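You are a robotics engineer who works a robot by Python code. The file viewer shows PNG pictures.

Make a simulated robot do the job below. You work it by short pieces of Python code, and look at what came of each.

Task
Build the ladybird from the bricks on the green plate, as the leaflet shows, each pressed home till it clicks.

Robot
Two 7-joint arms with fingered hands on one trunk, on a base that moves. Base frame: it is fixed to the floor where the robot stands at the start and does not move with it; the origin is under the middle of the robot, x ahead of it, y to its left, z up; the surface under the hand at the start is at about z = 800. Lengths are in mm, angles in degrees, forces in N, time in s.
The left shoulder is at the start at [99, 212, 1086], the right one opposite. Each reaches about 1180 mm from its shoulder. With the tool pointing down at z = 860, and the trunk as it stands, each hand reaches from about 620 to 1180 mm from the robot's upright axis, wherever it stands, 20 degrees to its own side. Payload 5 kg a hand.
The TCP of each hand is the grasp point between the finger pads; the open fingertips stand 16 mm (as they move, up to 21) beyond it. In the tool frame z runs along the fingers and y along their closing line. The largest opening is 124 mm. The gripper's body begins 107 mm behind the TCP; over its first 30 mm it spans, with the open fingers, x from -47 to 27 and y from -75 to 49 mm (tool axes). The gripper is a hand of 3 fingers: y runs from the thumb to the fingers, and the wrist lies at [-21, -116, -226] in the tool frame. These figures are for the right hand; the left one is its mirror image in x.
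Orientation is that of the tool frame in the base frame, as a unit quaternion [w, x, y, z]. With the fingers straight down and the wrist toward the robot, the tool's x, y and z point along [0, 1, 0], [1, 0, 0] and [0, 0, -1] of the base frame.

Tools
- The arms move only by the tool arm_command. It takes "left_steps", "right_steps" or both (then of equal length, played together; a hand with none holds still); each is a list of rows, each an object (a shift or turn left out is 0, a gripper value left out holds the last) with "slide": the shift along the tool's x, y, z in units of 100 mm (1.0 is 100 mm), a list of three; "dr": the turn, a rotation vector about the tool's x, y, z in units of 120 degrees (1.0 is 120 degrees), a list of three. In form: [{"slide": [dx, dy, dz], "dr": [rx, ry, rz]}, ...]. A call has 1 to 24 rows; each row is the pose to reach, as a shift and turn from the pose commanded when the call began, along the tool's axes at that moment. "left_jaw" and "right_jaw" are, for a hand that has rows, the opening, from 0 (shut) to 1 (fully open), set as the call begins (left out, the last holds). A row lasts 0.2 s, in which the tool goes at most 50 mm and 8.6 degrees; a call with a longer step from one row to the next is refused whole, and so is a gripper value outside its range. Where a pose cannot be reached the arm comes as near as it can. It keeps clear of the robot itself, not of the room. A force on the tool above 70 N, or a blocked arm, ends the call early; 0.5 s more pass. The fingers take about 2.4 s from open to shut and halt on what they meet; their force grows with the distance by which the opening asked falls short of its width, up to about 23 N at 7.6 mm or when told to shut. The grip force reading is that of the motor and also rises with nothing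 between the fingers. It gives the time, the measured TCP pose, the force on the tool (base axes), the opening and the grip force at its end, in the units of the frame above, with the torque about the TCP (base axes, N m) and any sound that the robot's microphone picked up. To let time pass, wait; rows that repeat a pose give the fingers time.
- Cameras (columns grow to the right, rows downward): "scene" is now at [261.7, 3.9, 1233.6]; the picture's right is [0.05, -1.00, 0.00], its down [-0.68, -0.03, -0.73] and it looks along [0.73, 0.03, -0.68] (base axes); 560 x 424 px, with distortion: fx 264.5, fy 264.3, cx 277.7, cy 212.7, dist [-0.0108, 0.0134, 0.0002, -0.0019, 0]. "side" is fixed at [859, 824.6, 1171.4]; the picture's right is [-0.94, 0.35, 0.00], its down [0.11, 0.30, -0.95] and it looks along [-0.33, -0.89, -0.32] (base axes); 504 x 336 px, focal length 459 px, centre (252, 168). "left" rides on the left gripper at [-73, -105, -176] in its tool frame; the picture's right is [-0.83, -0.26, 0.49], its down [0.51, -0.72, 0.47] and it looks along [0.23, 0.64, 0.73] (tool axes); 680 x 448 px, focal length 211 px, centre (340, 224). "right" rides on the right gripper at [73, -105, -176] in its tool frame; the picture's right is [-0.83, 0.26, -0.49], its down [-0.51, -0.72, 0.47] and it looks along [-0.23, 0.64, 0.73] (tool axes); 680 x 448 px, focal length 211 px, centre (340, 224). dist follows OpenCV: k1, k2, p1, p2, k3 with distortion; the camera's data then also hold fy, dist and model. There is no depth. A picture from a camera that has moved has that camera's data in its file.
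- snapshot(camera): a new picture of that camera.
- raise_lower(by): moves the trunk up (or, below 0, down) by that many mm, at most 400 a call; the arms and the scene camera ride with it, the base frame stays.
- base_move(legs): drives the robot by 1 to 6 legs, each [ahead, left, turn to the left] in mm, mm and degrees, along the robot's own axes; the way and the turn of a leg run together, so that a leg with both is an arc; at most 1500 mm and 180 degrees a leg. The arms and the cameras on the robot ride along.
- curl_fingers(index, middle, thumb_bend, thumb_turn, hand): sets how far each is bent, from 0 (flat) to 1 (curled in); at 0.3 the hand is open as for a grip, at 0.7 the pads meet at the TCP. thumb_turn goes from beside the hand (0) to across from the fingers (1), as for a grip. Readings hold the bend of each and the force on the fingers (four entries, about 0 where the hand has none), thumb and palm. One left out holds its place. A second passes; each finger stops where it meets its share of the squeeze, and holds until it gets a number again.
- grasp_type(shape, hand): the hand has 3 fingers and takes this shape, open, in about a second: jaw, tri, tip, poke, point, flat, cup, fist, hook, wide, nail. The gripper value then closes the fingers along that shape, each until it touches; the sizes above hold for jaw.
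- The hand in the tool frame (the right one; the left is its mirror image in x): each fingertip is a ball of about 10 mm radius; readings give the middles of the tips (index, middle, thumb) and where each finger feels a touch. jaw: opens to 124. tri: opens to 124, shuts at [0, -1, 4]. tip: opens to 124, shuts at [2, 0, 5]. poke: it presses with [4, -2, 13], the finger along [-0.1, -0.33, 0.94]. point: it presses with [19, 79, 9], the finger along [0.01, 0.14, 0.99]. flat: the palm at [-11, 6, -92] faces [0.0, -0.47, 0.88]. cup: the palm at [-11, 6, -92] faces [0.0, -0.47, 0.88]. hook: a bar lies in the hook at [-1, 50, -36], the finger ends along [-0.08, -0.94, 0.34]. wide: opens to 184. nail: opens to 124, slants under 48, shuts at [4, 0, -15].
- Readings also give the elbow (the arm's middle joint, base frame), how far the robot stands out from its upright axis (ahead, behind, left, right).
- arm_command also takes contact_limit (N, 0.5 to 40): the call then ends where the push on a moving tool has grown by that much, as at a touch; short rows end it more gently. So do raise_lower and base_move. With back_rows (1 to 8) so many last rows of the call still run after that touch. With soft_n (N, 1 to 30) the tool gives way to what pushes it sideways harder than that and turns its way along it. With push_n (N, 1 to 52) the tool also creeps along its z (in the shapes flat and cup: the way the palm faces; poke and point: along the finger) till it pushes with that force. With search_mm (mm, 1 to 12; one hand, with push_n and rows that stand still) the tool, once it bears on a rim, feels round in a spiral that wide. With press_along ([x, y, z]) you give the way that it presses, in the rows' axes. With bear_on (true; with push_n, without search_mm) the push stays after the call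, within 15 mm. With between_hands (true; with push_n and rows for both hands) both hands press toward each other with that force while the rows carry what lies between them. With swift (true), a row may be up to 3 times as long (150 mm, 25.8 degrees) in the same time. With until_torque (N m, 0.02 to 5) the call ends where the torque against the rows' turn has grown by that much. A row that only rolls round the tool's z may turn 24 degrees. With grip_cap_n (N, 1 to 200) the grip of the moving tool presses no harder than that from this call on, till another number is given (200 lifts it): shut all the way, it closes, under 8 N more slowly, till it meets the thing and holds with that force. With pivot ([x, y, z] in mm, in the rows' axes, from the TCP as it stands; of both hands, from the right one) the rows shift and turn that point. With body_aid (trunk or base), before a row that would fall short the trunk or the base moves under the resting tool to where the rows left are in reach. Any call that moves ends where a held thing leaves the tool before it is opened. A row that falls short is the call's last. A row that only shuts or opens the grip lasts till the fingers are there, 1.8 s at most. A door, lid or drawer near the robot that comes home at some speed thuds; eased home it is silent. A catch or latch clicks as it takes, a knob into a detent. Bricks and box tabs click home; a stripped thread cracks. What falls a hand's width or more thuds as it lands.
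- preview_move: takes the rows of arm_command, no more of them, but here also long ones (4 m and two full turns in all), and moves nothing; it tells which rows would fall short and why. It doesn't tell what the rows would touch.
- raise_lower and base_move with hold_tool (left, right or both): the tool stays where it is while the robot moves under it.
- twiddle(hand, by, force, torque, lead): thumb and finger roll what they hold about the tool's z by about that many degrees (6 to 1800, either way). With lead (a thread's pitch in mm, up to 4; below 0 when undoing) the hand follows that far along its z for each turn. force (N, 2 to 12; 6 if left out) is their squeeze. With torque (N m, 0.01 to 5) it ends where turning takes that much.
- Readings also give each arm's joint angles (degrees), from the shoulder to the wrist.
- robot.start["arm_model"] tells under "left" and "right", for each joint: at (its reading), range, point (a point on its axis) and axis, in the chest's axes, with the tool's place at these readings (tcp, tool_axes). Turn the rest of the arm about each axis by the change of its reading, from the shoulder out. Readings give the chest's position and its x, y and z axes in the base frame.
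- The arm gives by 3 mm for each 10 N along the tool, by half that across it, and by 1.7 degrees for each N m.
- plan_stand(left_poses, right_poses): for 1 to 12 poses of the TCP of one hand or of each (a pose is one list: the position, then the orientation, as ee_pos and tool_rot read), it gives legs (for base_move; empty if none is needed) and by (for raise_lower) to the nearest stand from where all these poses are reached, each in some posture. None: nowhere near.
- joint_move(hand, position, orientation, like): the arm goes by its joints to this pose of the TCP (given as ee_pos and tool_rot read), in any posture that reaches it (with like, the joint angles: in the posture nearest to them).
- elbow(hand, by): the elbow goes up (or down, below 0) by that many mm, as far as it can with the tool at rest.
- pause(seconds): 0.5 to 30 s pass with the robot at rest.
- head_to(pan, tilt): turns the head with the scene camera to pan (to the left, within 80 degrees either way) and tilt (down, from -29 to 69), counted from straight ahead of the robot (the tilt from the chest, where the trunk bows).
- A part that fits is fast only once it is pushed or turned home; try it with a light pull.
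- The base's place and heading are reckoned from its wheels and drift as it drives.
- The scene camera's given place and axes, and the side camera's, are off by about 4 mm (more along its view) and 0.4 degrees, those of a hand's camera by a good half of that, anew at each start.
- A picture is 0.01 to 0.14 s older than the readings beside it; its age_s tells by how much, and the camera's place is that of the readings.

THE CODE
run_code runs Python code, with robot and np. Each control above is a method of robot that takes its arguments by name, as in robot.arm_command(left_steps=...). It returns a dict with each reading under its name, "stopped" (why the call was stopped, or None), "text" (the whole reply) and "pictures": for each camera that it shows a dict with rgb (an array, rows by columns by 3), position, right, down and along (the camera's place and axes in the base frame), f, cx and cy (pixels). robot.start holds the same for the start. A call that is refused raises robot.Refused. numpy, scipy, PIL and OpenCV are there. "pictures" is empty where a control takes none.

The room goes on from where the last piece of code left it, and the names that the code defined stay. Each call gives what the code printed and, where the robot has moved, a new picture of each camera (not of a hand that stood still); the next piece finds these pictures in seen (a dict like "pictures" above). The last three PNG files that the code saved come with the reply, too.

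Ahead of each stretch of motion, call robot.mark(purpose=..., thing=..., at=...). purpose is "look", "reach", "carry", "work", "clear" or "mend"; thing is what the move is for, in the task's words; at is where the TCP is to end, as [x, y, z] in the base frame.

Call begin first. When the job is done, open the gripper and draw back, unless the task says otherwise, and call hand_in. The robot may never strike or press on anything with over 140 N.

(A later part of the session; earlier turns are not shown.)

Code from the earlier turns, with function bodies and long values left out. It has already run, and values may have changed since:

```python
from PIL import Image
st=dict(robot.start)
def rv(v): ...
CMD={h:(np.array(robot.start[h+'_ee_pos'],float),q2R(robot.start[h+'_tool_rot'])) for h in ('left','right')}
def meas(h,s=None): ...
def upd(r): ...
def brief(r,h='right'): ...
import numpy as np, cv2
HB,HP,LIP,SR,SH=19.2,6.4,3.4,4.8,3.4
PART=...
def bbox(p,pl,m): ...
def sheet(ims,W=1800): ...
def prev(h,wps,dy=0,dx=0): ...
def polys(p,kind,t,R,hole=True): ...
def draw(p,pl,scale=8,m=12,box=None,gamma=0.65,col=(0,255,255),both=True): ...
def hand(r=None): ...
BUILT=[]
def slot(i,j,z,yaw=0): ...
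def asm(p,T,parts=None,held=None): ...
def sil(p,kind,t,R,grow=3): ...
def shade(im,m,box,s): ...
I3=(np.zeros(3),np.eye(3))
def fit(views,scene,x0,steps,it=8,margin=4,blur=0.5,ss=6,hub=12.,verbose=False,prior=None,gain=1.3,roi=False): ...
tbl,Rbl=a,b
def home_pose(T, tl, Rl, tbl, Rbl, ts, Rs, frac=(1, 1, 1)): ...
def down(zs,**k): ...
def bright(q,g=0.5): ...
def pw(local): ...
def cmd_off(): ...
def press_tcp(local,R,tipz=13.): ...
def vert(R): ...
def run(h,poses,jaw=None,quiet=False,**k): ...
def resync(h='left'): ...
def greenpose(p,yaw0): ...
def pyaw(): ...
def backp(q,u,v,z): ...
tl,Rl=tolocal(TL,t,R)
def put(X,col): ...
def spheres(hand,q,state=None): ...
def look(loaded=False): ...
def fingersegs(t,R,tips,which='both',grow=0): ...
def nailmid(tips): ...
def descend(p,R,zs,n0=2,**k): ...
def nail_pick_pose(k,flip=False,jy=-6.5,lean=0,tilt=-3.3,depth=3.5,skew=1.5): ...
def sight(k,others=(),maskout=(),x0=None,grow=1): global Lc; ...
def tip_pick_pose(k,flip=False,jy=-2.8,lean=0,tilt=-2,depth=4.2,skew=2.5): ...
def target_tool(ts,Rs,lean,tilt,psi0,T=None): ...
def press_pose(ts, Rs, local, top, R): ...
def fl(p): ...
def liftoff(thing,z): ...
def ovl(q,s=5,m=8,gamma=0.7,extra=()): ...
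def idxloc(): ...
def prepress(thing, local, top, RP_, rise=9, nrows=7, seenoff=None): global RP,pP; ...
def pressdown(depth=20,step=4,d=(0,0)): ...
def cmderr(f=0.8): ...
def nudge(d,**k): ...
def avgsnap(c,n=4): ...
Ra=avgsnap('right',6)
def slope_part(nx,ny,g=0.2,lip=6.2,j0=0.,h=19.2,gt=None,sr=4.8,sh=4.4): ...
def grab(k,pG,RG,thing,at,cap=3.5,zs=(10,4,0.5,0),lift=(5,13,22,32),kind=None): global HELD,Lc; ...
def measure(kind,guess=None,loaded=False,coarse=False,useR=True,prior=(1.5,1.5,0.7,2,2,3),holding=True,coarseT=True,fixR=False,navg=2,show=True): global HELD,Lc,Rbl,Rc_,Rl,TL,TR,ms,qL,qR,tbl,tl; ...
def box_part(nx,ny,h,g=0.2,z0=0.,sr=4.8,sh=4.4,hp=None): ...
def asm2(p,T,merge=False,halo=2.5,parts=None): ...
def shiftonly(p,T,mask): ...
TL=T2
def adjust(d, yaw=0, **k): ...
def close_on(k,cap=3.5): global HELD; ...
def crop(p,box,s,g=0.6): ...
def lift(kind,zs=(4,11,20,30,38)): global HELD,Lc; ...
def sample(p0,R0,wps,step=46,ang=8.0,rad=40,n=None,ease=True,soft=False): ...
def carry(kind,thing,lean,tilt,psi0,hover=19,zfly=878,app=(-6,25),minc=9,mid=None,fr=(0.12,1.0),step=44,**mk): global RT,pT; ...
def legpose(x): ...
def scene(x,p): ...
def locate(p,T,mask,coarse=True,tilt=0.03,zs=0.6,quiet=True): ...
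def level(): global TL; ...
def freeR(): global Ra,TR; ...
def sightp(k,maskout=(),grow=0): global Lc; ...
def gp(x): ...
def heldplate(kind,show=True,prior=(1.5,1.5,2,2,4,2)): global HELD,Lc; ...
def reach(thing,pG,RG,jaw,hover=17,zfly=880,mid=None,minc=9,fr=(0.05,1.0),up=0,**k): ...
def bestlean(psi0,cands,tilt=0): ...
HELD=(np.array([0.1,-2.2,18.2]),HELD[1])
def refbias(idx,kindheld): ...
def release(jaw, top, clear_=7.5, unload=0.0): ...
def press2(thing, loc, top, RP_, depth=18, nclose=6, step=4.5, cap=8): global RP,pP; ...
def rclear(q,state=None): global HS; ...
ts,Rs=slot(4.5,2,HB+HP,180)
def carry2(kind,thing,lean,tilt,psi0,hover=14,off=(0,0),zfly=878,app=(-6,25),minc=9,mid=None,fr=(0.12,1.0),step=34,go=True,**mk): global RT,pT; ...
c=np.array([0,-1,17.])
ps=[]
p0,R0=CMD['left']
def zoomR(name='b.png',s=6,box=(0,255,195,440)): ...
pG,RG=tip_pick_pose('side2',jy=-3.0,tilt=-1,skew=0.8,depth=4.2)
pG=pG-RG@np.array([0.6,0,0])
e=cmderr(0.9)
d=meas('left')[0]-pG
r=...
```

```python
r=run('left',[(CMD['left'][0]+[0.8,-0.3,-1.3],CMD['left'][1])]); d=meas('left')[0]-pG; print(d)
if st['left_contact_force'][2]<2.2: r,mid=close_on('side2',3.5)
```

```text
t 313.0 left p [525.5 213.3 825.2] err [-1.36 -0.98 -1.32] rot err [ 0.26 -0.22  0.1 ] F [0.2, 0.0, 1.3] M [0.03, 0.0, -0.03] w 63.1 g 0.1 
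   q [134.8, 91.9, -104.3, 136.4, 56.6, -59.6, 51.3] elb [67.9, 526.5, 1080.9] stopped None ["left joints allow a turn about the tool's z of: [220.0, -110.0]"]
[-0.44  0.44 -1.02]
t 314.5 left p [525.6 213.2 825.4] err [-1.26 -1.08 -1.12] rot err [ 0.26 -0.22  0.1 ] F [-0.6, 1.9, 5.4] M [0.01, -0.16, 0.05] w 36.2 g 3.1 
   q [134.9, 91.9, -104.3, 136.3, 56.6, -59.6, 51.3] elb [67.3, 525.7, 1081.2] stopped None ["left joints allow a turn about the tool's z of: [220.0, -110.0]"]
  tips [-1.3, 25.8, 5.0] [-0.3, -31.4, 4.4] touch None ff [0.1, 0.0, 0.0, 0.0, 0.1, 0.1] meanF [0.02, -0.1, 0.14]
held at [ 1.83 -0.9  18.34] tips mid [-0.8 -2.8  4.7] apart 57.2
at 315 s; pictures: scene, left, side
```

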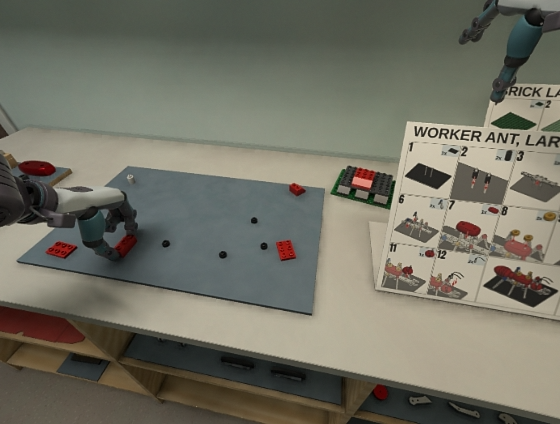

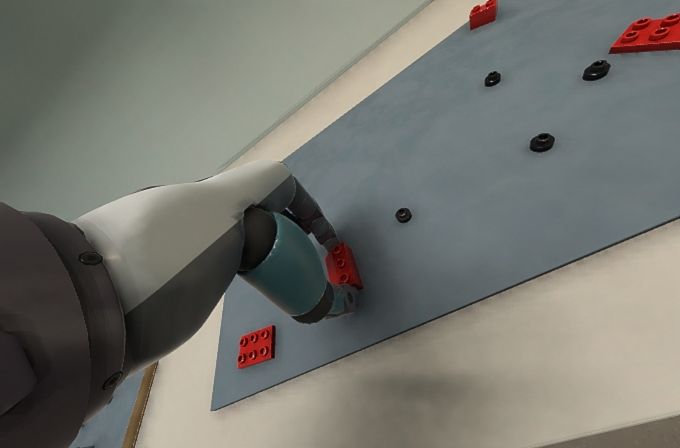

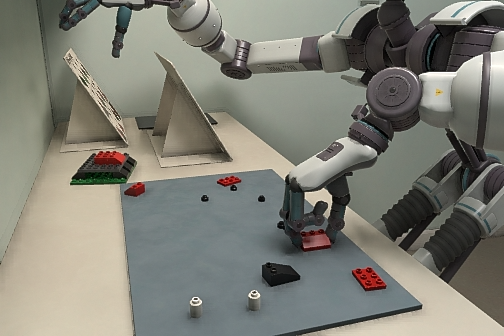

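```python
L1=avgsnap('left',3); S1=avgsnap('side',3); C1=avgsnap('scene',3)
def z_(p,box,s,g=0.65):
    a,b,c,d=box; im=p['rgb'][b:d,a:c]; im=(255*(im/255.)**g).astype('u1'); return cv2.resize(im,None,fx=s,fy=s,interpolation=cv2.INTER_CUBIC)
Image.fromarray(sheet([z_(L1,(300,215,385,330),6),z_(S1,(275,190,360,265),7),z_(C1,(85,200,160,275),7)])).save('a.png')
print(st['text'][:900])
```

```text
t: 314.5
left_ee_pos: [525.6, 213.2, 825.4]
left_tool_rot: [0.006, 0.722, 0.692, 0.009]
left_contact_force: [-0.6, 1.9, 5.4]
left_mean force: [0.02, -0.1, 0.14]
left_moment: [0.01, -0.16, 0.05]
left_grip_width: 36.2
left_grasp_force: 3.1
left_shape: tip
left_bend: [0.58, 0.94, 0.57, 1.0]
left_finger forces: [0.1, 0.0, 0.0, 0.0, 0.1, 0.1]
left_fingertips: [[-1.3, 25.8, 5.0], [13.5, -5.5, -59.9], [-0.3, -31.4, 4.4]]
left_joint angles: [134.9, 91.9, -104.3, 136.3, 56.6, -59.6, 51.3]
left_elbow: [67.3, 525.7, 1081.2]
right_ee_pos: [817.5, -474.9, 1115.3]
right_tool_rot: [0.238, 0.586, 0.76, 0.154]
right_contact_force: [0.0, -0.5, -0.8]
right_mean force: [0.11, -0.01, 0.05]
right_moment: [-0.02, 0.01, 0.02]
right_grip_width: 123.7
right_grasp_force: 0.1
right_shape: jaw
right_bend: [0.3, 0.3, 0.3, 0.97]
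right_finger forces: [0.0, 0.0, 0.1, 0.0, 0.0, 0.0]
right_fingertips: [[8.9, 71.4, 3.5], [
at 315 s; pictures: a.png
```

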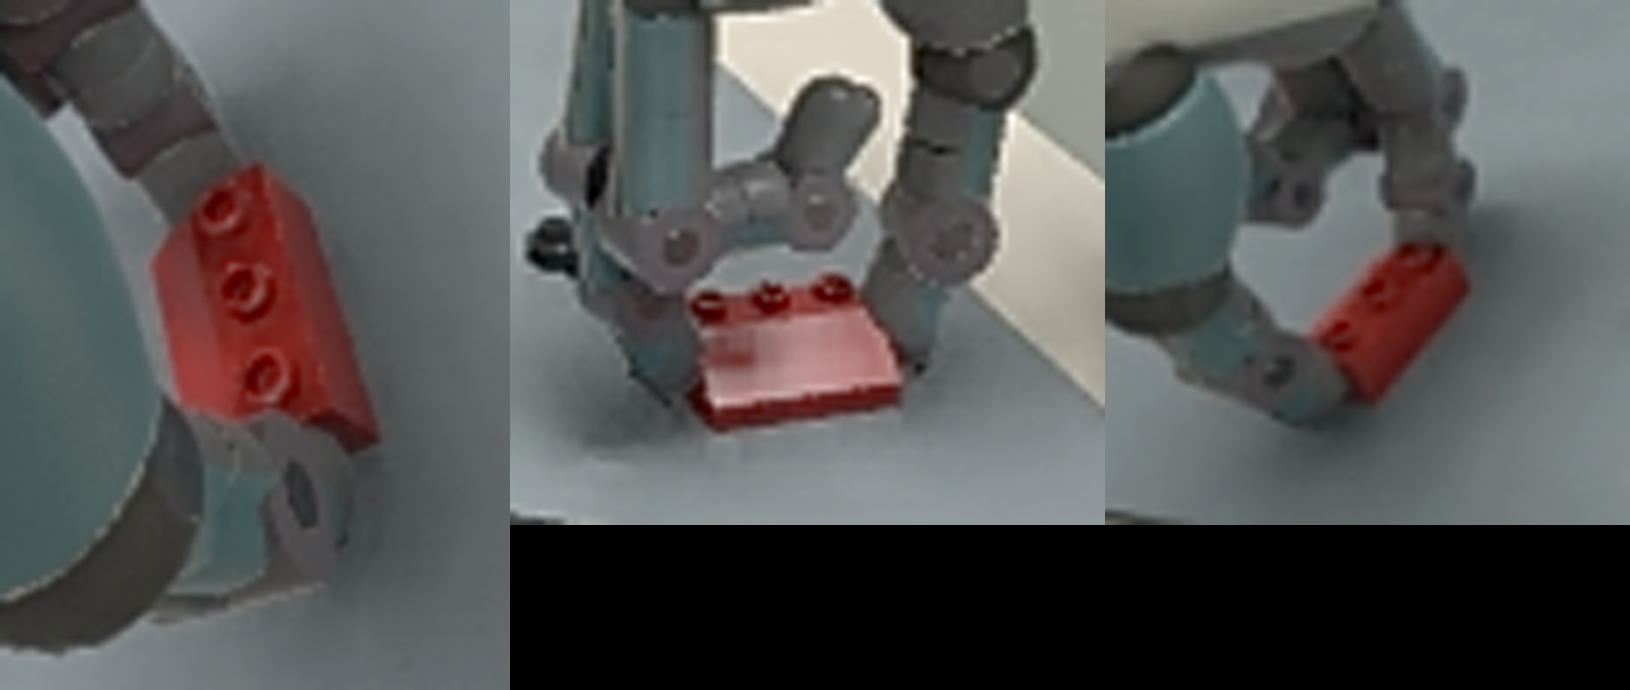

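```python
r=upd(robot.pause(seconds=0.5)); brief(r,'left'); hand(r); print(r['left_bend'])
L1=avgsnap('left',3); S1=avgsnap('side',3); C1=avgsnap('scene',3)
Image.fromarray(sheet([z_(L1,(300,215,385,330),6),z_(S1,(275,190,360,265),7),z_(C1,(85,200,160,275),7)])).save('a.png')
```

```text
t 315.0 left p [525.5 213.2 825.3] err [-1.36 -1.08 -1.22] rot err [ 0.26 -0.38  0.02] F [0.5, 0.3, 0.1] M [-0.02, 0.01, 0.05] w 35.5 g 3.6 
   q [134.8, 91.9, -104.3, 136.4, 56.6, -59.6, 51.3] elb [70.5, 523.1, 1080.5] stopped None []
  tips [-1.6, 26.0, 5.1] [0.5, -30.9, 3.2] touch [[-1.0, 22.2, 5.0], None, [0.3, -25.8, 4.4]] ff [4.2, 0.0, 0.1, 0.0, 3.9, 0.1] meanF [0.02, -0.16, 0.29]
[0.58, 0.97, 0.57, 1.0]
at 315 s; pictures: scene, side, a.png
```

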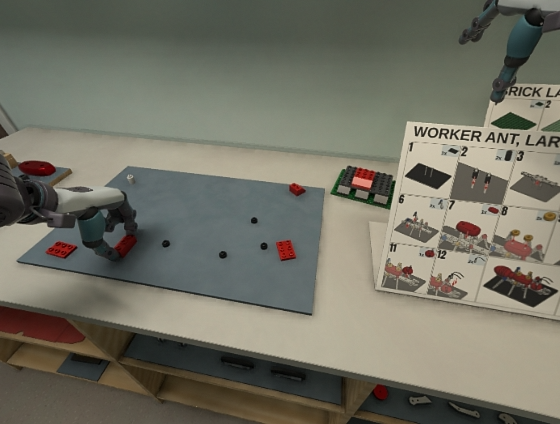

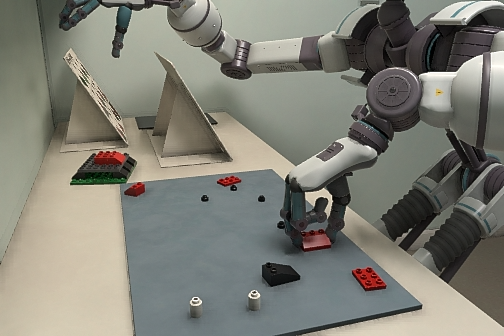

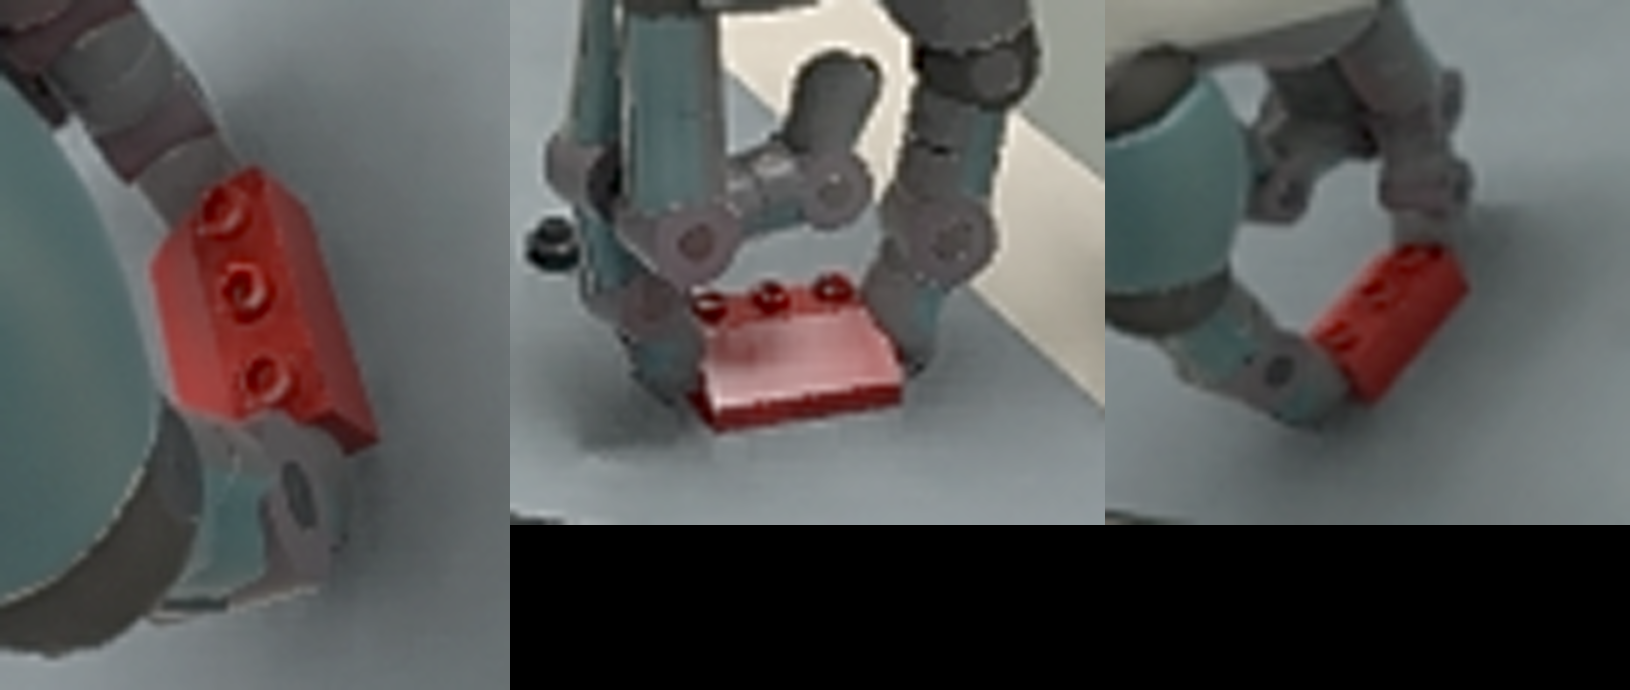

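```python
robot.mark(purpose='mend',thing='red 3-wide slope (far side)',at=fl(pG))
r=run('left',[CMD['left']],jaw=0.47); hand(r)
r=run('left',[(CMD['left'][0]+[0.3,0,1.2],CMD['left'][1])]); print(meas('left')[0]-pG)
sight('side2')
```

```text
t 316.5 left p [525.4 213.3 825.3] err [-1.46 -0.98 -1.22] rot err [ 0.26 -0.38  0.02] F [0.2, -0.1, -0.2] M [-0.02, 0.02, -0.01] w 58.8 g 0.0 
   q [134.8, 91.9, -104.3, 136.4, 56.6, -59.6, 51.3] elb [70.5, 523.1, 1080.5] stopped None ["left joints allow a turn about the tool's z of: [220.0, -110.0]"]
  tips [-0.7, 38.3, 4.5] [0.0, -40.0, 4.0] touch None ff [0.0, 0.0, 0.0, 0.0, 0.0, 0.0] meanF [0.17, -0.09, 0.46]
t 316.9 left p [526.  215.  827.2] err [-1.16  0.72 -0.52] rot err [ 0.09 -0.38  0.02] F [-0.6, 0.8, -0.2] M [0.02, 0.0, -0.04] w 58.8 g 0.0 
   q [134.9, 91.8, -104.2, 136.2, 56.8, -59.7, 51.2] elb [68.5, 527.1, 1080.4] stopped None ["left joints allow a turn about the tool's z of: [220.0, -110.0]"]
[0.06 2.14 0.98]
side2 [525.16 216.78  -3.92] was [525.3 215.5  -3.3] rms 5.5 tool-cmd [-0.65  0.04 -0.48]
at 317 s; pictures: scene, left, side, f1.png
```

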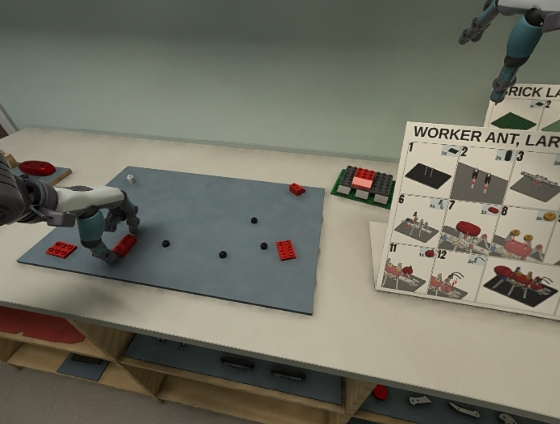

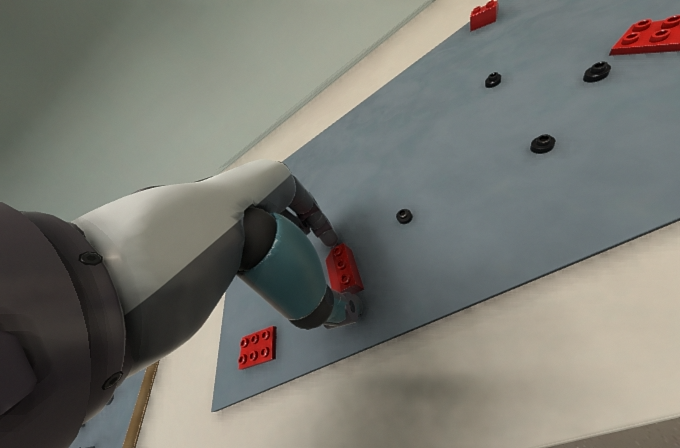

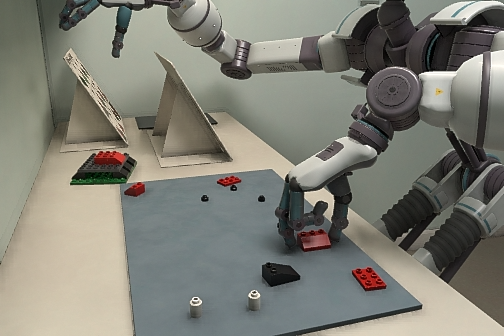

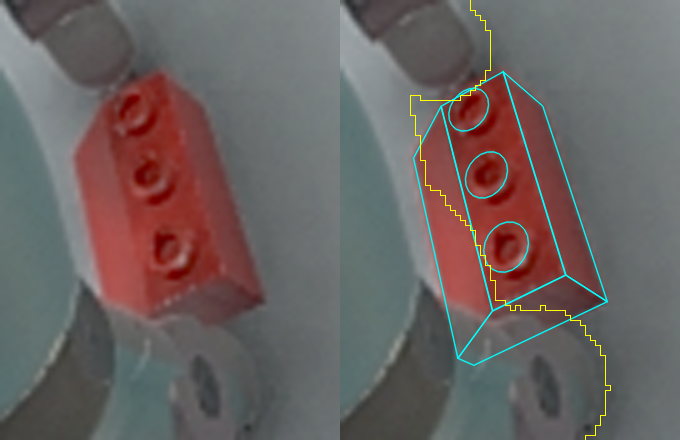

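```python
r,mid=close_on('side2',3.5)
```

```text
t 318.4 left p [526.  215.1 827.4] err [-1.16  0.82 -0.32] rot err [ 0.26 -0.38  0.02] F [-0.1, 0.8, 1.0] M [-0.01, -0.05, 0.02] w 45.6 g 3.9 
   q [134.9, 91.8, -104.2, 136.3, 56.8, -59.7, 51.2] elb [68.5, 527.1, 1080.4] stopped None ["left joints allow a turn about the tool's z of: [220.0, -110.0]"]
  tips [-0.6, 32.0, 5.5] [-0.2, -31.5, 2.7] touch [[-1.2, 24.0, 4.9], None, [0.4, -23.1, 3.6]] ff [3.2, 0.0, 0.0, 0.0, 3.0, 0.1] meanF [0.05, -0.05, 0.05]
held at [ 2.26 -1.93 20.37] tips mid [-0.4   0.25  4.1 ] apart 63.6
at 318 s; pictures: scene, left, side
```

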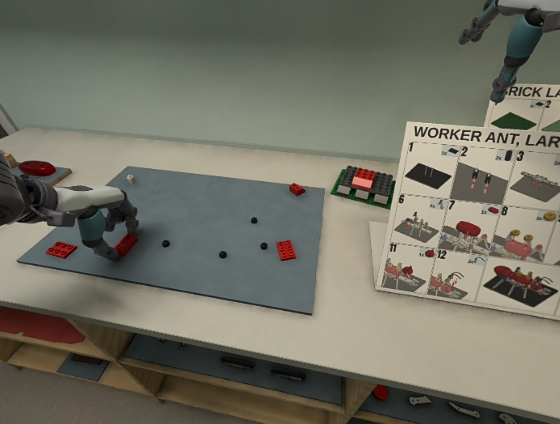

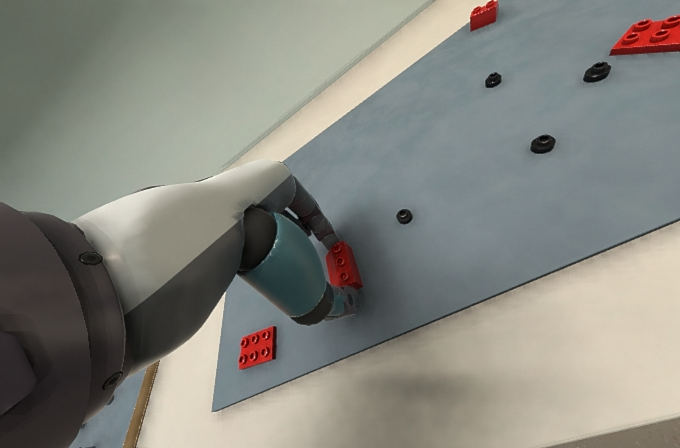

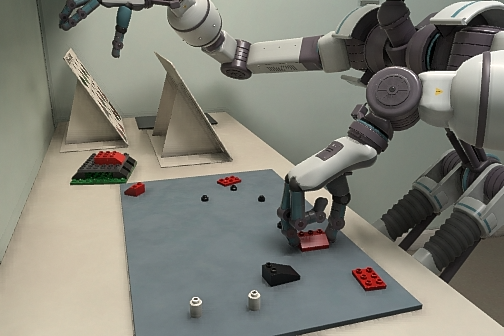

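```python
ts,Rs=slot(4.5,6,HB+HP,0)
robot.mark(purpose='carry',thing='red 3-wide slope (far side)',at=fl(pw(ts)+[0,0,25]))
HELD=(HELD[0]+[0,2.0,0],HELD[1])
r=lift('side',zs=(3,9,18,28,36))
for l in (-2,0,2): carry2('side','',l,-1,pyaw(),off=(0,5),app=(4,22),go=False)
```

```text
t 319.8 left p [525.5 213.  864.3] err [-1.66 -1.28  0.58] rot err [ 0.09 -0.38  0.02] F [0.6, -0.2, 0.3] M [-0.02, 0.03, -0.01] w 45.3 g 3.0 
   q [136.6, 92.1, -100.0, 136.6, 62.0, -63.3, 48.9] elb [68.8, 526.0, 1082.8] stopped None ["left joints allow a turn about the tool's z of: [220.0, -110.0]"]
  tips [-0.6, 32.0, 5.5] [-0.2, -31.5, 2.7] touch [[0.3, 23.5, 4.5], None, [0.1, -22.7, 4.0]] ff [3.2, 0.1, 0.0, 0.1, 3.2, 0.0] meanF None
held fit [ 1.42  0.08 -0.25 -0.15 -0.64 -0.9 ] +- [0.14 0.1  0.19 0.26 0.27 0.2 ] rms 5.4
[528.32 215.45 843.07] [-0.25 -0.62 -4.78]
HELD [ 2.26  1.65 20.65] expected [ 2.26  0.07 20.37]
target [ 854.37 -316.38  851.49] [-2.35 -0.38 -0.01]
22 rows {'ant': (84, 7), 'lb': (163, 5), 'wall': (19, 10), 'shelf': (178, 14), 'bracket2': (118, 15)} right arm 146 elbow z 1080 q [125.  -2. -85.  30. 122. -82. -74.] ikerr 0.2
NOT RUN
target [ 853.67 -316.2   851.43] [-0.35 -0.3  -0.  ]
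22 rows {'ant': (80, 7), 'lb': (164, 5), 'wall': (27, 10), 'shelf': (178, 14), 'bracket2': (124, 15)} right arm 147 elbow z 1079 q [125.   1. -85.  35. 121. -79. -73.] ikerr 0.1
NOT RUN
target [ 852.98 -316.03  851.34] [ 1.64 -0.22  0.  ]
22 rows {'ant': (79, 7), 'lb': (165, 5), 'wall': (36, 10), 'shelf': (178, 14), 'bracket2': (126, 15)} right arm 148 elbow z 1078 q [125.   3. -85.  40. 121. -76. -72.] ikerr 0.3
NOT RUN
at 320 s; pictures: scene, left, side, a.png
```

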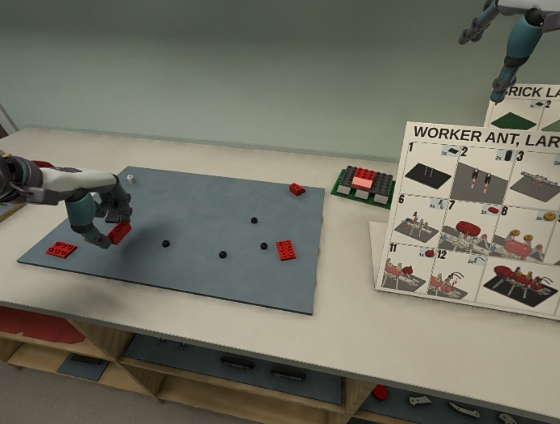

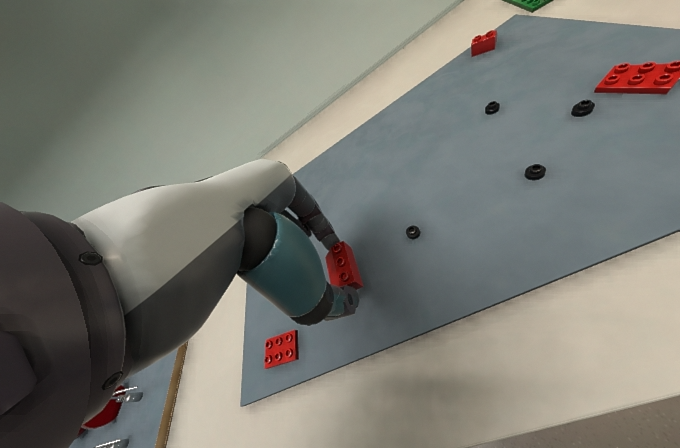

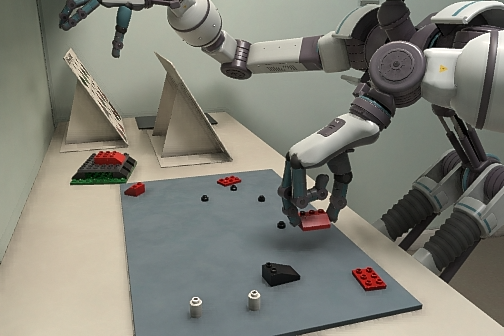

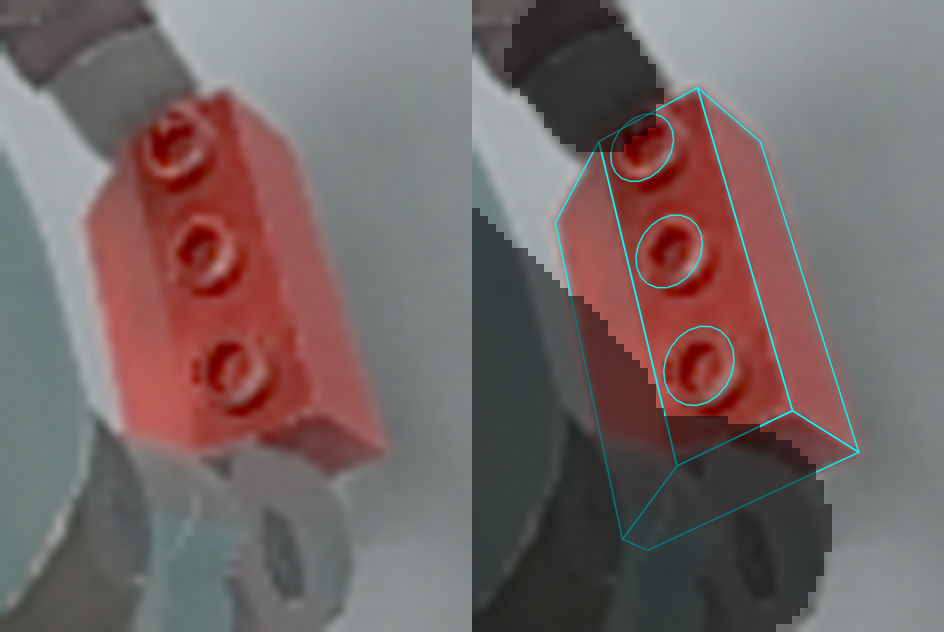

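```python
pT,RT=target_tool(ts,Rs,1,-1,pyaw()); t_=prev('left',[(pT+[5,0,40],RT),(pT+[3,0,0],RT)]); print(t_)
if t_.startswith('every'): r=carry2('side','red 3-wide slope (far side)',1,-1,pyaw(),hover=16,off=(0,5),app=(2,22),zfly=893)
```

```text
every row is in reach
left fingertips at the last pose, as now bent (base frame): [[848.0, -348.0, 846.0], [869.0, -315.0, 915.0], [864.0, -286.0, 847.0]]
target [ 853.32 -316.12  851.38] [ 0.64 -0.26  0.  ]
22 rows {'ant': (78, 7), 'lb': (164, 5), 'wall': (32, 10), 'shelf': (174, 14), 'bracket2': (128, 15)} right arm 146 elbow z 1079 q [125.   2. -85.  37. 121. -78. -72.] ikerr 0.1
t 324.7 left p [ 858.1 -318.1  865.8] err [-0.02 -0.56 -1.58] rot err [ 0.15 -0.41  0.17] F [0.7, -0.7, -0.5] M [0.01, 0.01, 0.0] w 42.4 g 3.8 
   q [125.4, 2.0, -87.2, 38.0, 122.6, -76.6, -72.2] elb [524.2, 25.5, 1082.6] stopped None ["left joints allow a turn about the tool's z of: [10.0, -190.0]"]
  tips [0.8, 32.0, 4.7] [-0.1, -31.8, 4.3] touch [[0.0, 24.2, 5.0], None, [-1.1, -22.8, 4.1]] ff [2.9, 0.0, 0.1, 0.1, 3.1, 0.1] meanF None
   plate [ 822.51 -317.79  799.98] yaw -106.49 tilt [-0.05  0.04] rms 6.7
   right: plate slid [0.1  0.   0.02] rms 6.0
part offset [-0.97  4.7  14.95] rot [2.95 0.67 0.83] +- [0.11 0.08 0.14 0.26 0.26 0.21] rms 7.5 | tcp [-1.39  2.1  33.8 ]
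at 325 s; pictures: scene, left, side, f1.png
```

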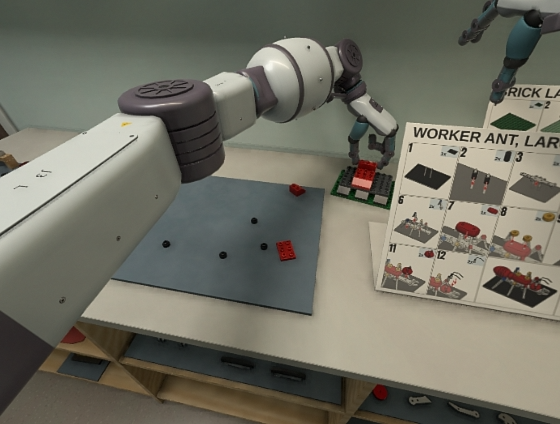

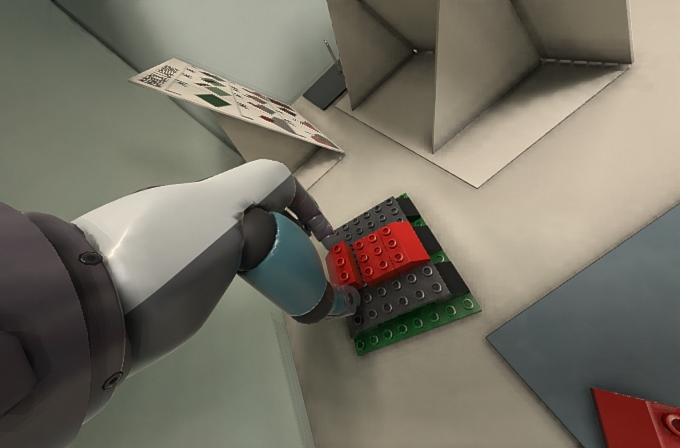

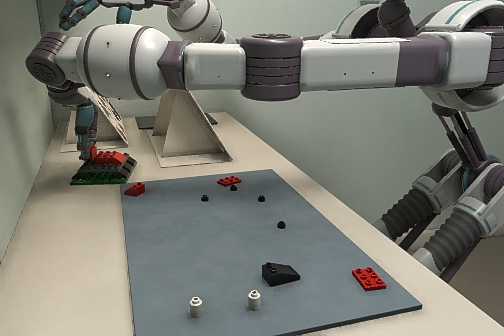

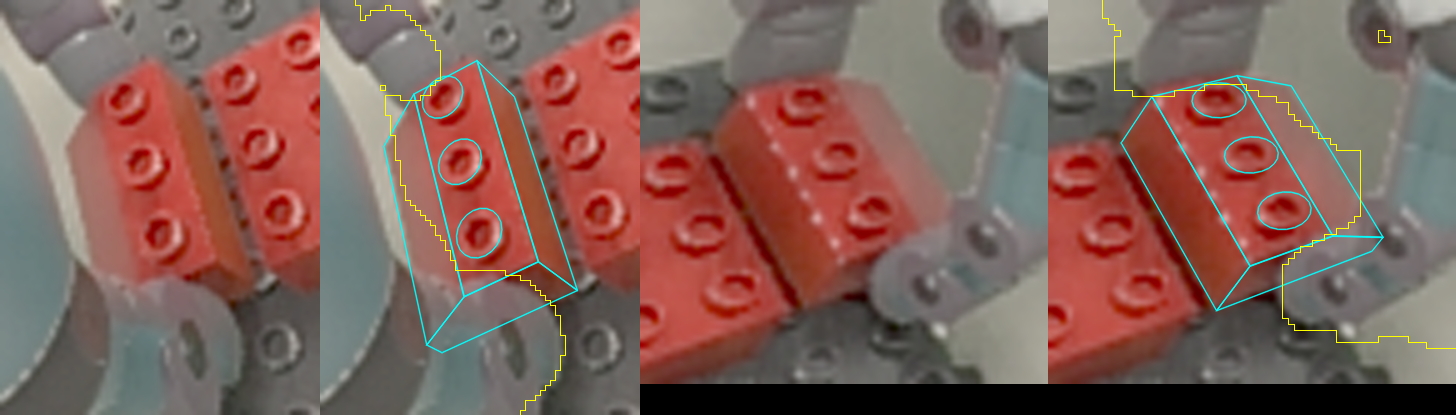

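```python
pHm,RHm=home_pose(TL,tl,Rl,tbl,Rbl,ts+[0,0.7,0],Rs,frac=(0.35,0.6,0.9))
r=down((10,7.2)); measure('side',navg=3); refbias(-2,'side')
```

```text
t 325.4 left p [ 853.1 -318.1  858.5] err [-1.29 -0.82 -1.17] rot err [-0.05 -0.22  0.22] F [0.5, 0.9, -0.3] M [-0.03, 0.01, 0.02] w 42.9 g 3.3 
   q [124.7, 1.7, -86.7, 37.2, 122.9, -77.8, -73.0] elb [522.5, 21.2, 1076.2] stopped None ["left joints allow a turn about the tool's z of: [10.0, -190.0]"]
  tips [0.8, 32.0, 4.7] [1.3, -32.2, 2.8] touch [[0.0, 23.4, 5.2], None, [0.2, -22.6, 5.0]] ff [3.1, 0.0, 0.0, 0.0, 3.1, 0.0] meanF None
  above home [-1.29 -0.82  6.03]
   plate [ 822.33 -318.    800.33] yaw -106.46 tilt [0.   0.06] rms 6.5
   right: plate slid [-0.14 -0.15 -0.02] rms 6.1
part offset [-0.05  1.21  8.69] rot [ 3.33  0.34 -0.98] +- [0.1  0.07 0.11 0.3  0.27 0.19] rms 7.9 | tcp [-0.55 -1.94 26.56]
reference brick offset [0.06 0.45 0.25] rot [ 1.48  0.04 -0.03] rms 7.4
at 325 s; pictures: scene, left, side, f1.png, b.png
```

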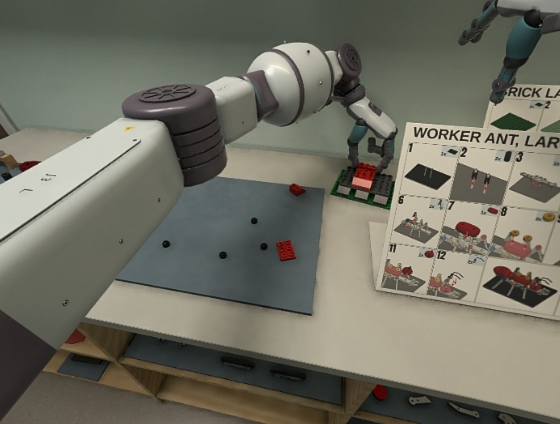

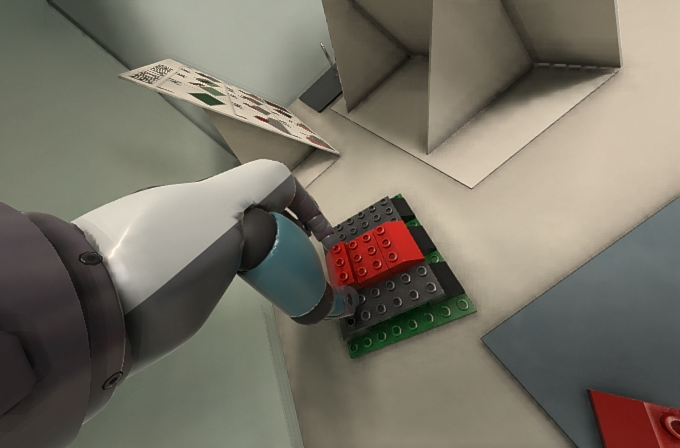

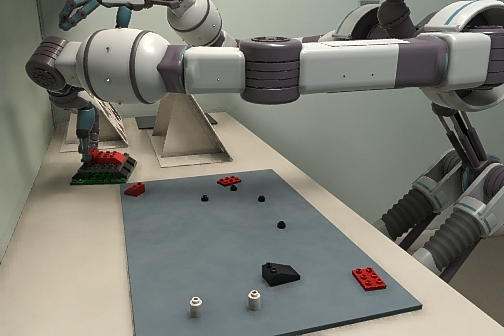

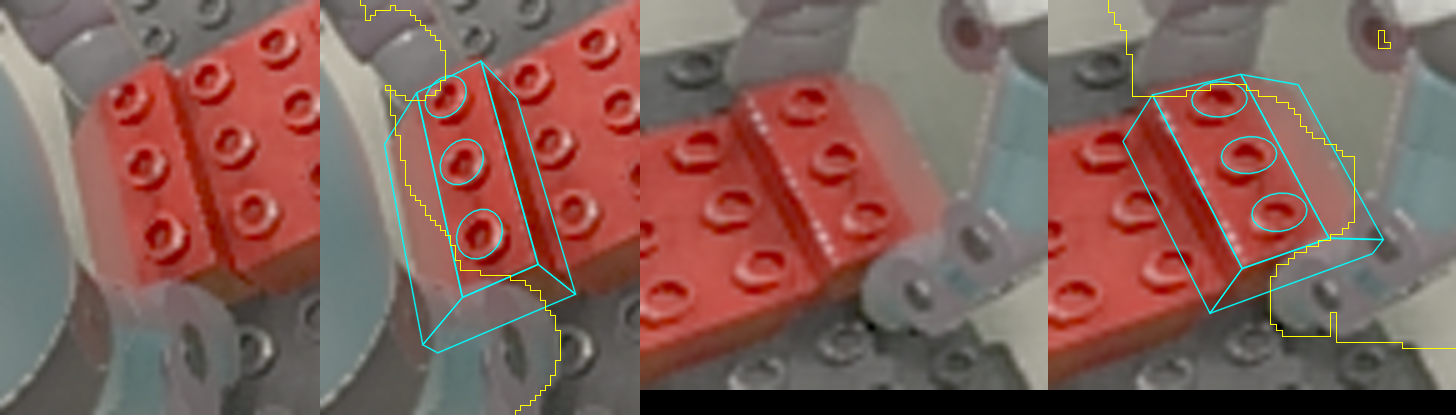

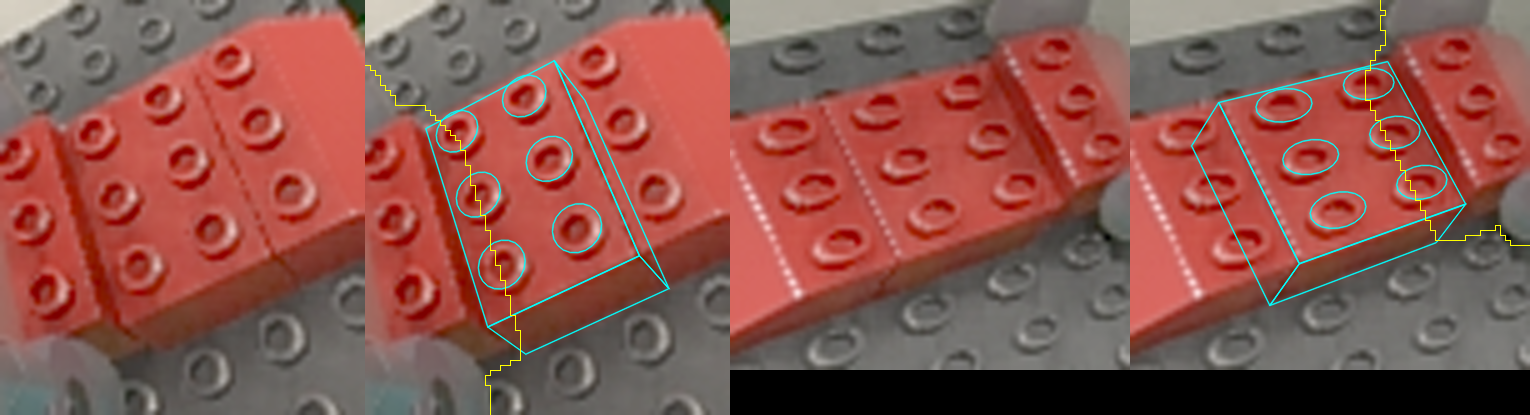

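```python
pHm,RHm=home_pose(TL,tl,Rl,tbl,Rbl,ts+[0.05,1.25,0],Rs,frac=(0,0,0.6))
r=down((6.3,4.6,3.4)); measure('side',navg=3)
```

```text
t 326.5 left p [ 853.4 -318.8  853. ] err [-0.98 -1.39 -1.38] rot err [-0.05 -0.21  0.08] F [0.2, 0.5, 2.2] M [-0.03, 0.02, -0.01] w 43.4 g 3.3 
   q [124.3, 1.8, -86.6, 37.2, 122.6, -77.3, -72.7] elb [524.6, 20.6, 1074.3] stopped None ["left joints allow a turn about the tool's z of: [10.0, -190.0]"]
  tips [0.8, 32.0, 4.7] [1.3, -32.2, 2.8] touch [[0.2, 24.3, 5.1], None, [0.0, -23.0, 4.5]] ff [3.1, 0.0, 0.0, 0.1, 3.4, 0.1] meanF None
  above home [-0.98 -1.39  2.02]
   plate [ 822.26 -317.86  799.71] yaw -106.56 tilt [-0.   0.1] rms 6.6
   right: plate slid [-0.64  0.02 -0.04] rms 6.1
part offset [0.08 1.62 4.46] rot [ 3.77  0.27 -0.41] +- [0.1  0.08 0.11 0.35 0.27 0.22] rms 8.0 | tcp [-0.2  -1.49 21.52]
at 326 s; pictures: scene, left, side, f1.png
```

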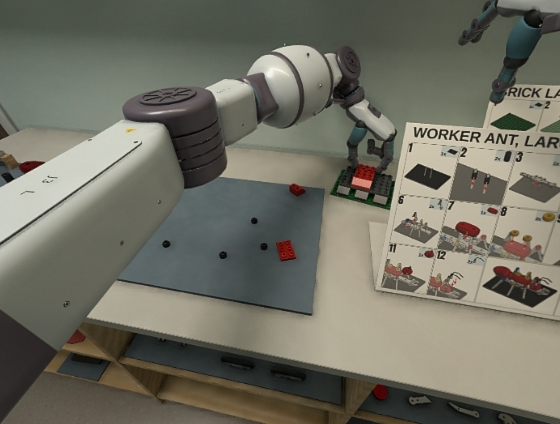

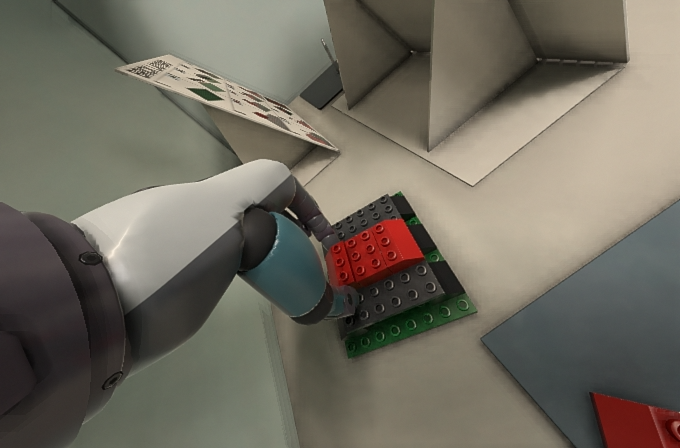

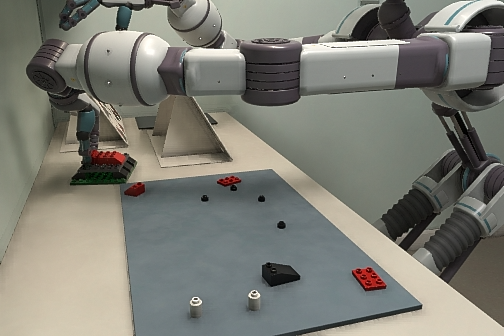

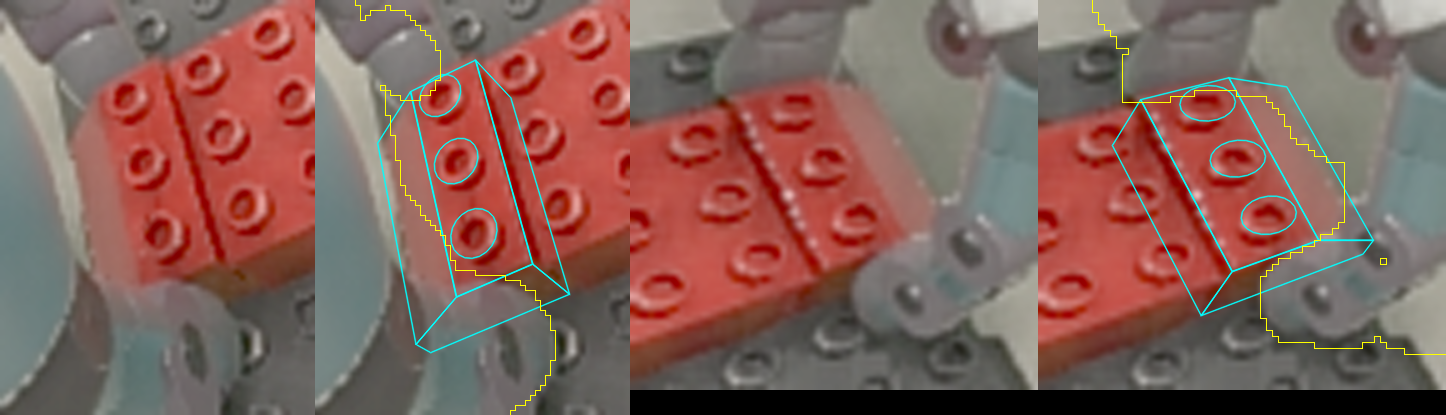

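```python
def foot(kind,t,R):
    s=np.abs(R[:2,:2])@np.array(PART[kind].get('size',(16,16)))/2; return t[:2]-s,t[:2]+s
def infront(q,kind,tb,Rb,b):
    o=q['position']; h=PART[kind]['h']; hb=PART[b[0]]['h']
    if b[1][2]+hb<=tb[2]+0.5+ (0 if b[1][2]>ts[2]-1 else 8): return False
    l0,h0=foot(kind,tb,Rb); l1,h1=foot(b[0],b[1],b[2])
    if b[1][2]>=tb[2]+h-5: return True
    g=[(l1[0]-h0[0],0,1),(l0[0]-h1[0],0,-1),(l1[1]-h0[1],1,1),(l0[1]-h1[1],1,-1)]; gap,ax,sg=max(g)
    if gap<-3: return False
    return (o[ax]-(l1[ax] if sg>0 else h1[ax]))*sg>0
def partfit(kind,qs,masks,tb,Rb,prior=(1.5,1.5,1,3,3,3),show=True,coarse=True,name='f1.png',parts=None):
    c=np.array([0,0,PART[kind]['h']*0.8]); ims=[]; qb=[bright(q) for q in qs]; tb0,Rb0=tb,Rb; x=np.zeros(6); parts=BUILT if parts is None else parts
    def pose(x):
        Rn=rv(np.radians(x[3:6]))@Rb0; return tb0+x[:3]+Rb0@c-Rn@c,Rn
    for blur,mg in ((0.9,3),(0.5,2))[0 if coarse else 1:]:
        vs=[]; bg={}; fg={}
        for q,m in zip(qb,masks):
            m=m*(1-sil(q,kind,tb,Rb,mg)); vs.append((q,m)); a,b,c_,d=bbox(q,polys(q,kind,tb,Rb),mg+6)
            inb=lambda u: u[:,0].max()>a and u[:,0].min()<c_ and u[:,1].max()>b and u[:,1].min()<d
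            fr=[bb for bb in parts if infront(q,kind,tb,Rb,bb)]; ng=len(polys(q,'green',np.zeros(3),np.eye(3)))
            bg[id(q)]=[(k,u) for k,u in asm(q,I3,[bb for bb in parts if not any(bb is f_ for f_ in fr)]) if inb(u)]
            fg[id(q)]=[(k,u) for k,u in asm(q,I3,fr)[ng:] if inb(u)]
        f=lambda x,q: bg[id(q)]+[(5000+k,u) for k,u in polys(q,kind,*pose(x))]+fg[id(q)]
        x,e,s_=fit(vs,f,x,[.35,.35,.35,.9,.9,.9],blur=blur,it=10,prior=np.array(prior),roi=True,margin=6,hub=14); tb,Rb=pose(x)
    if show:
        for q,m in zip(qs,masks):
            pl=polys(q,kind,tb,Rb); box=bbox(q,pl,12); s=int(max(3,min(10,440//max(box[2]-box[0],box[3]-box[1])))); ims.append(shade(draw(q,pl,s,box=box,gamma=0.5),m,box,s))
        Image.fromarray(sheet(ims)).save(name)
    return tb,Rb,s_,e
def topoff(kind): 
    h=np.array([0,0,PART[kind]['h']]); print('  top offset',tbl+Rbl@h-ts-h)
measure('side',navg=3); topoff('side'); refbias(-2,'side')
```

```text
plate [ 822.26 -317.86  799.7 ] yaw -106.56 tilt [0.  0.1] rms 6.5
   right: plate slid [ 0.01 -0.   -0.  ] rms 6.0
part offset [0.03 0.22 3.94] rot [ 0.49  0.33 -0.2 ] +- [0.08 0.07 0.11 0.38 0.24 0.18] rms 7.4 | tcp [-0.2  -1.5  21.54]
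  top offset [0.14 0.05 3.94]
reference brick offset [-0.11  0.04  0.24] rot [0.15 0.4  0.07] rms 7.2
at 326 s; pictures: f1.png, b.png
```

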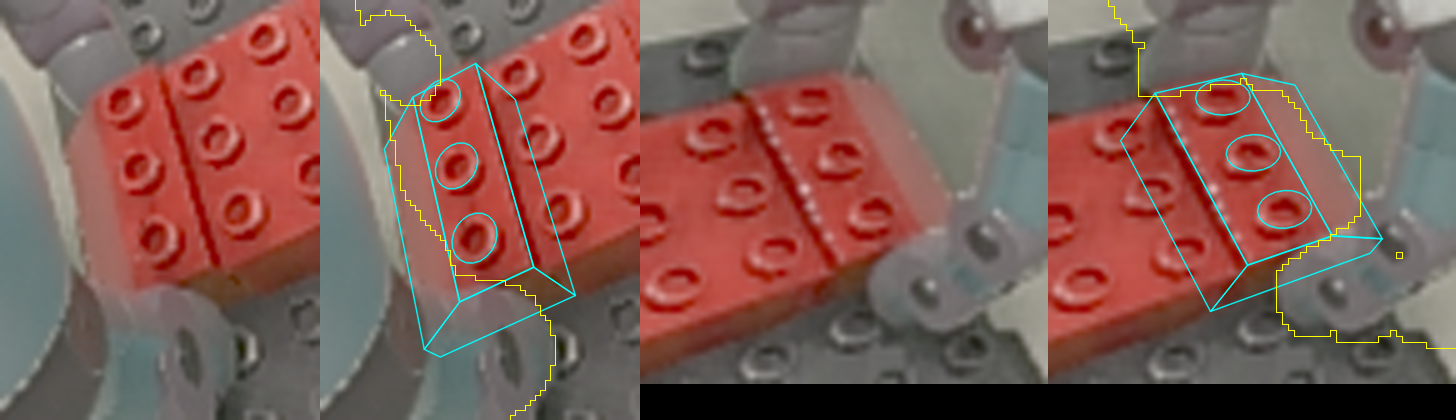

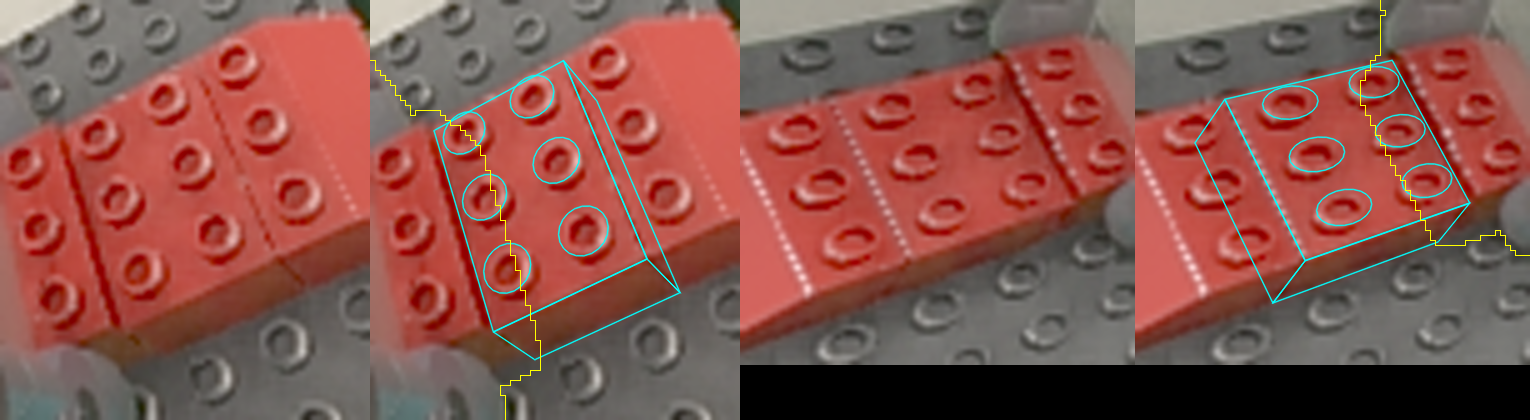

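```python
robot.mark(purpose='work',thing='red 3-wide slope (far side)',at=fl(pw(ts)+[0,0,38]))
r=release(0.42,HB,clear_=9); measure('side',guess=(tbl,Rbl),holding=False,navg=2)
```

```text
t 328.9 left p [ 855.1 -317.   883.8] err [0.72 0.41 1.3 ] rot err [ 0.07 -0.23  0.08] F [1.0, 0.0, 0.0] M [0.01, 0.03, -0.02] w 50.6 g 0.0 
   q [125.9, 1.6, -85.3, 36.9, 122.2, -79.1, -71.6] elb [523.0, 18.3, 1085.7] stopped None ["left joints allow a turn about the tool's z of: [10.0, -190.0]"]
   plate [ 823.13 -317.07  800.59] yaw -106.51 tilt [-0.04  0.08] rms 6.5
   right: plate slid [ 0.03  0.05 -0.01] rms 6.2
part offset [-0.21  0.31  4.07] rot [1.86 0.85 0.37] +- [0.06 0.06 0.09 0.23 0.22 0.16] rms 7.1 | tcp [-0.68 -1.15 50.27]
at 329 s; pictures: scene, left, side, f1.png
```

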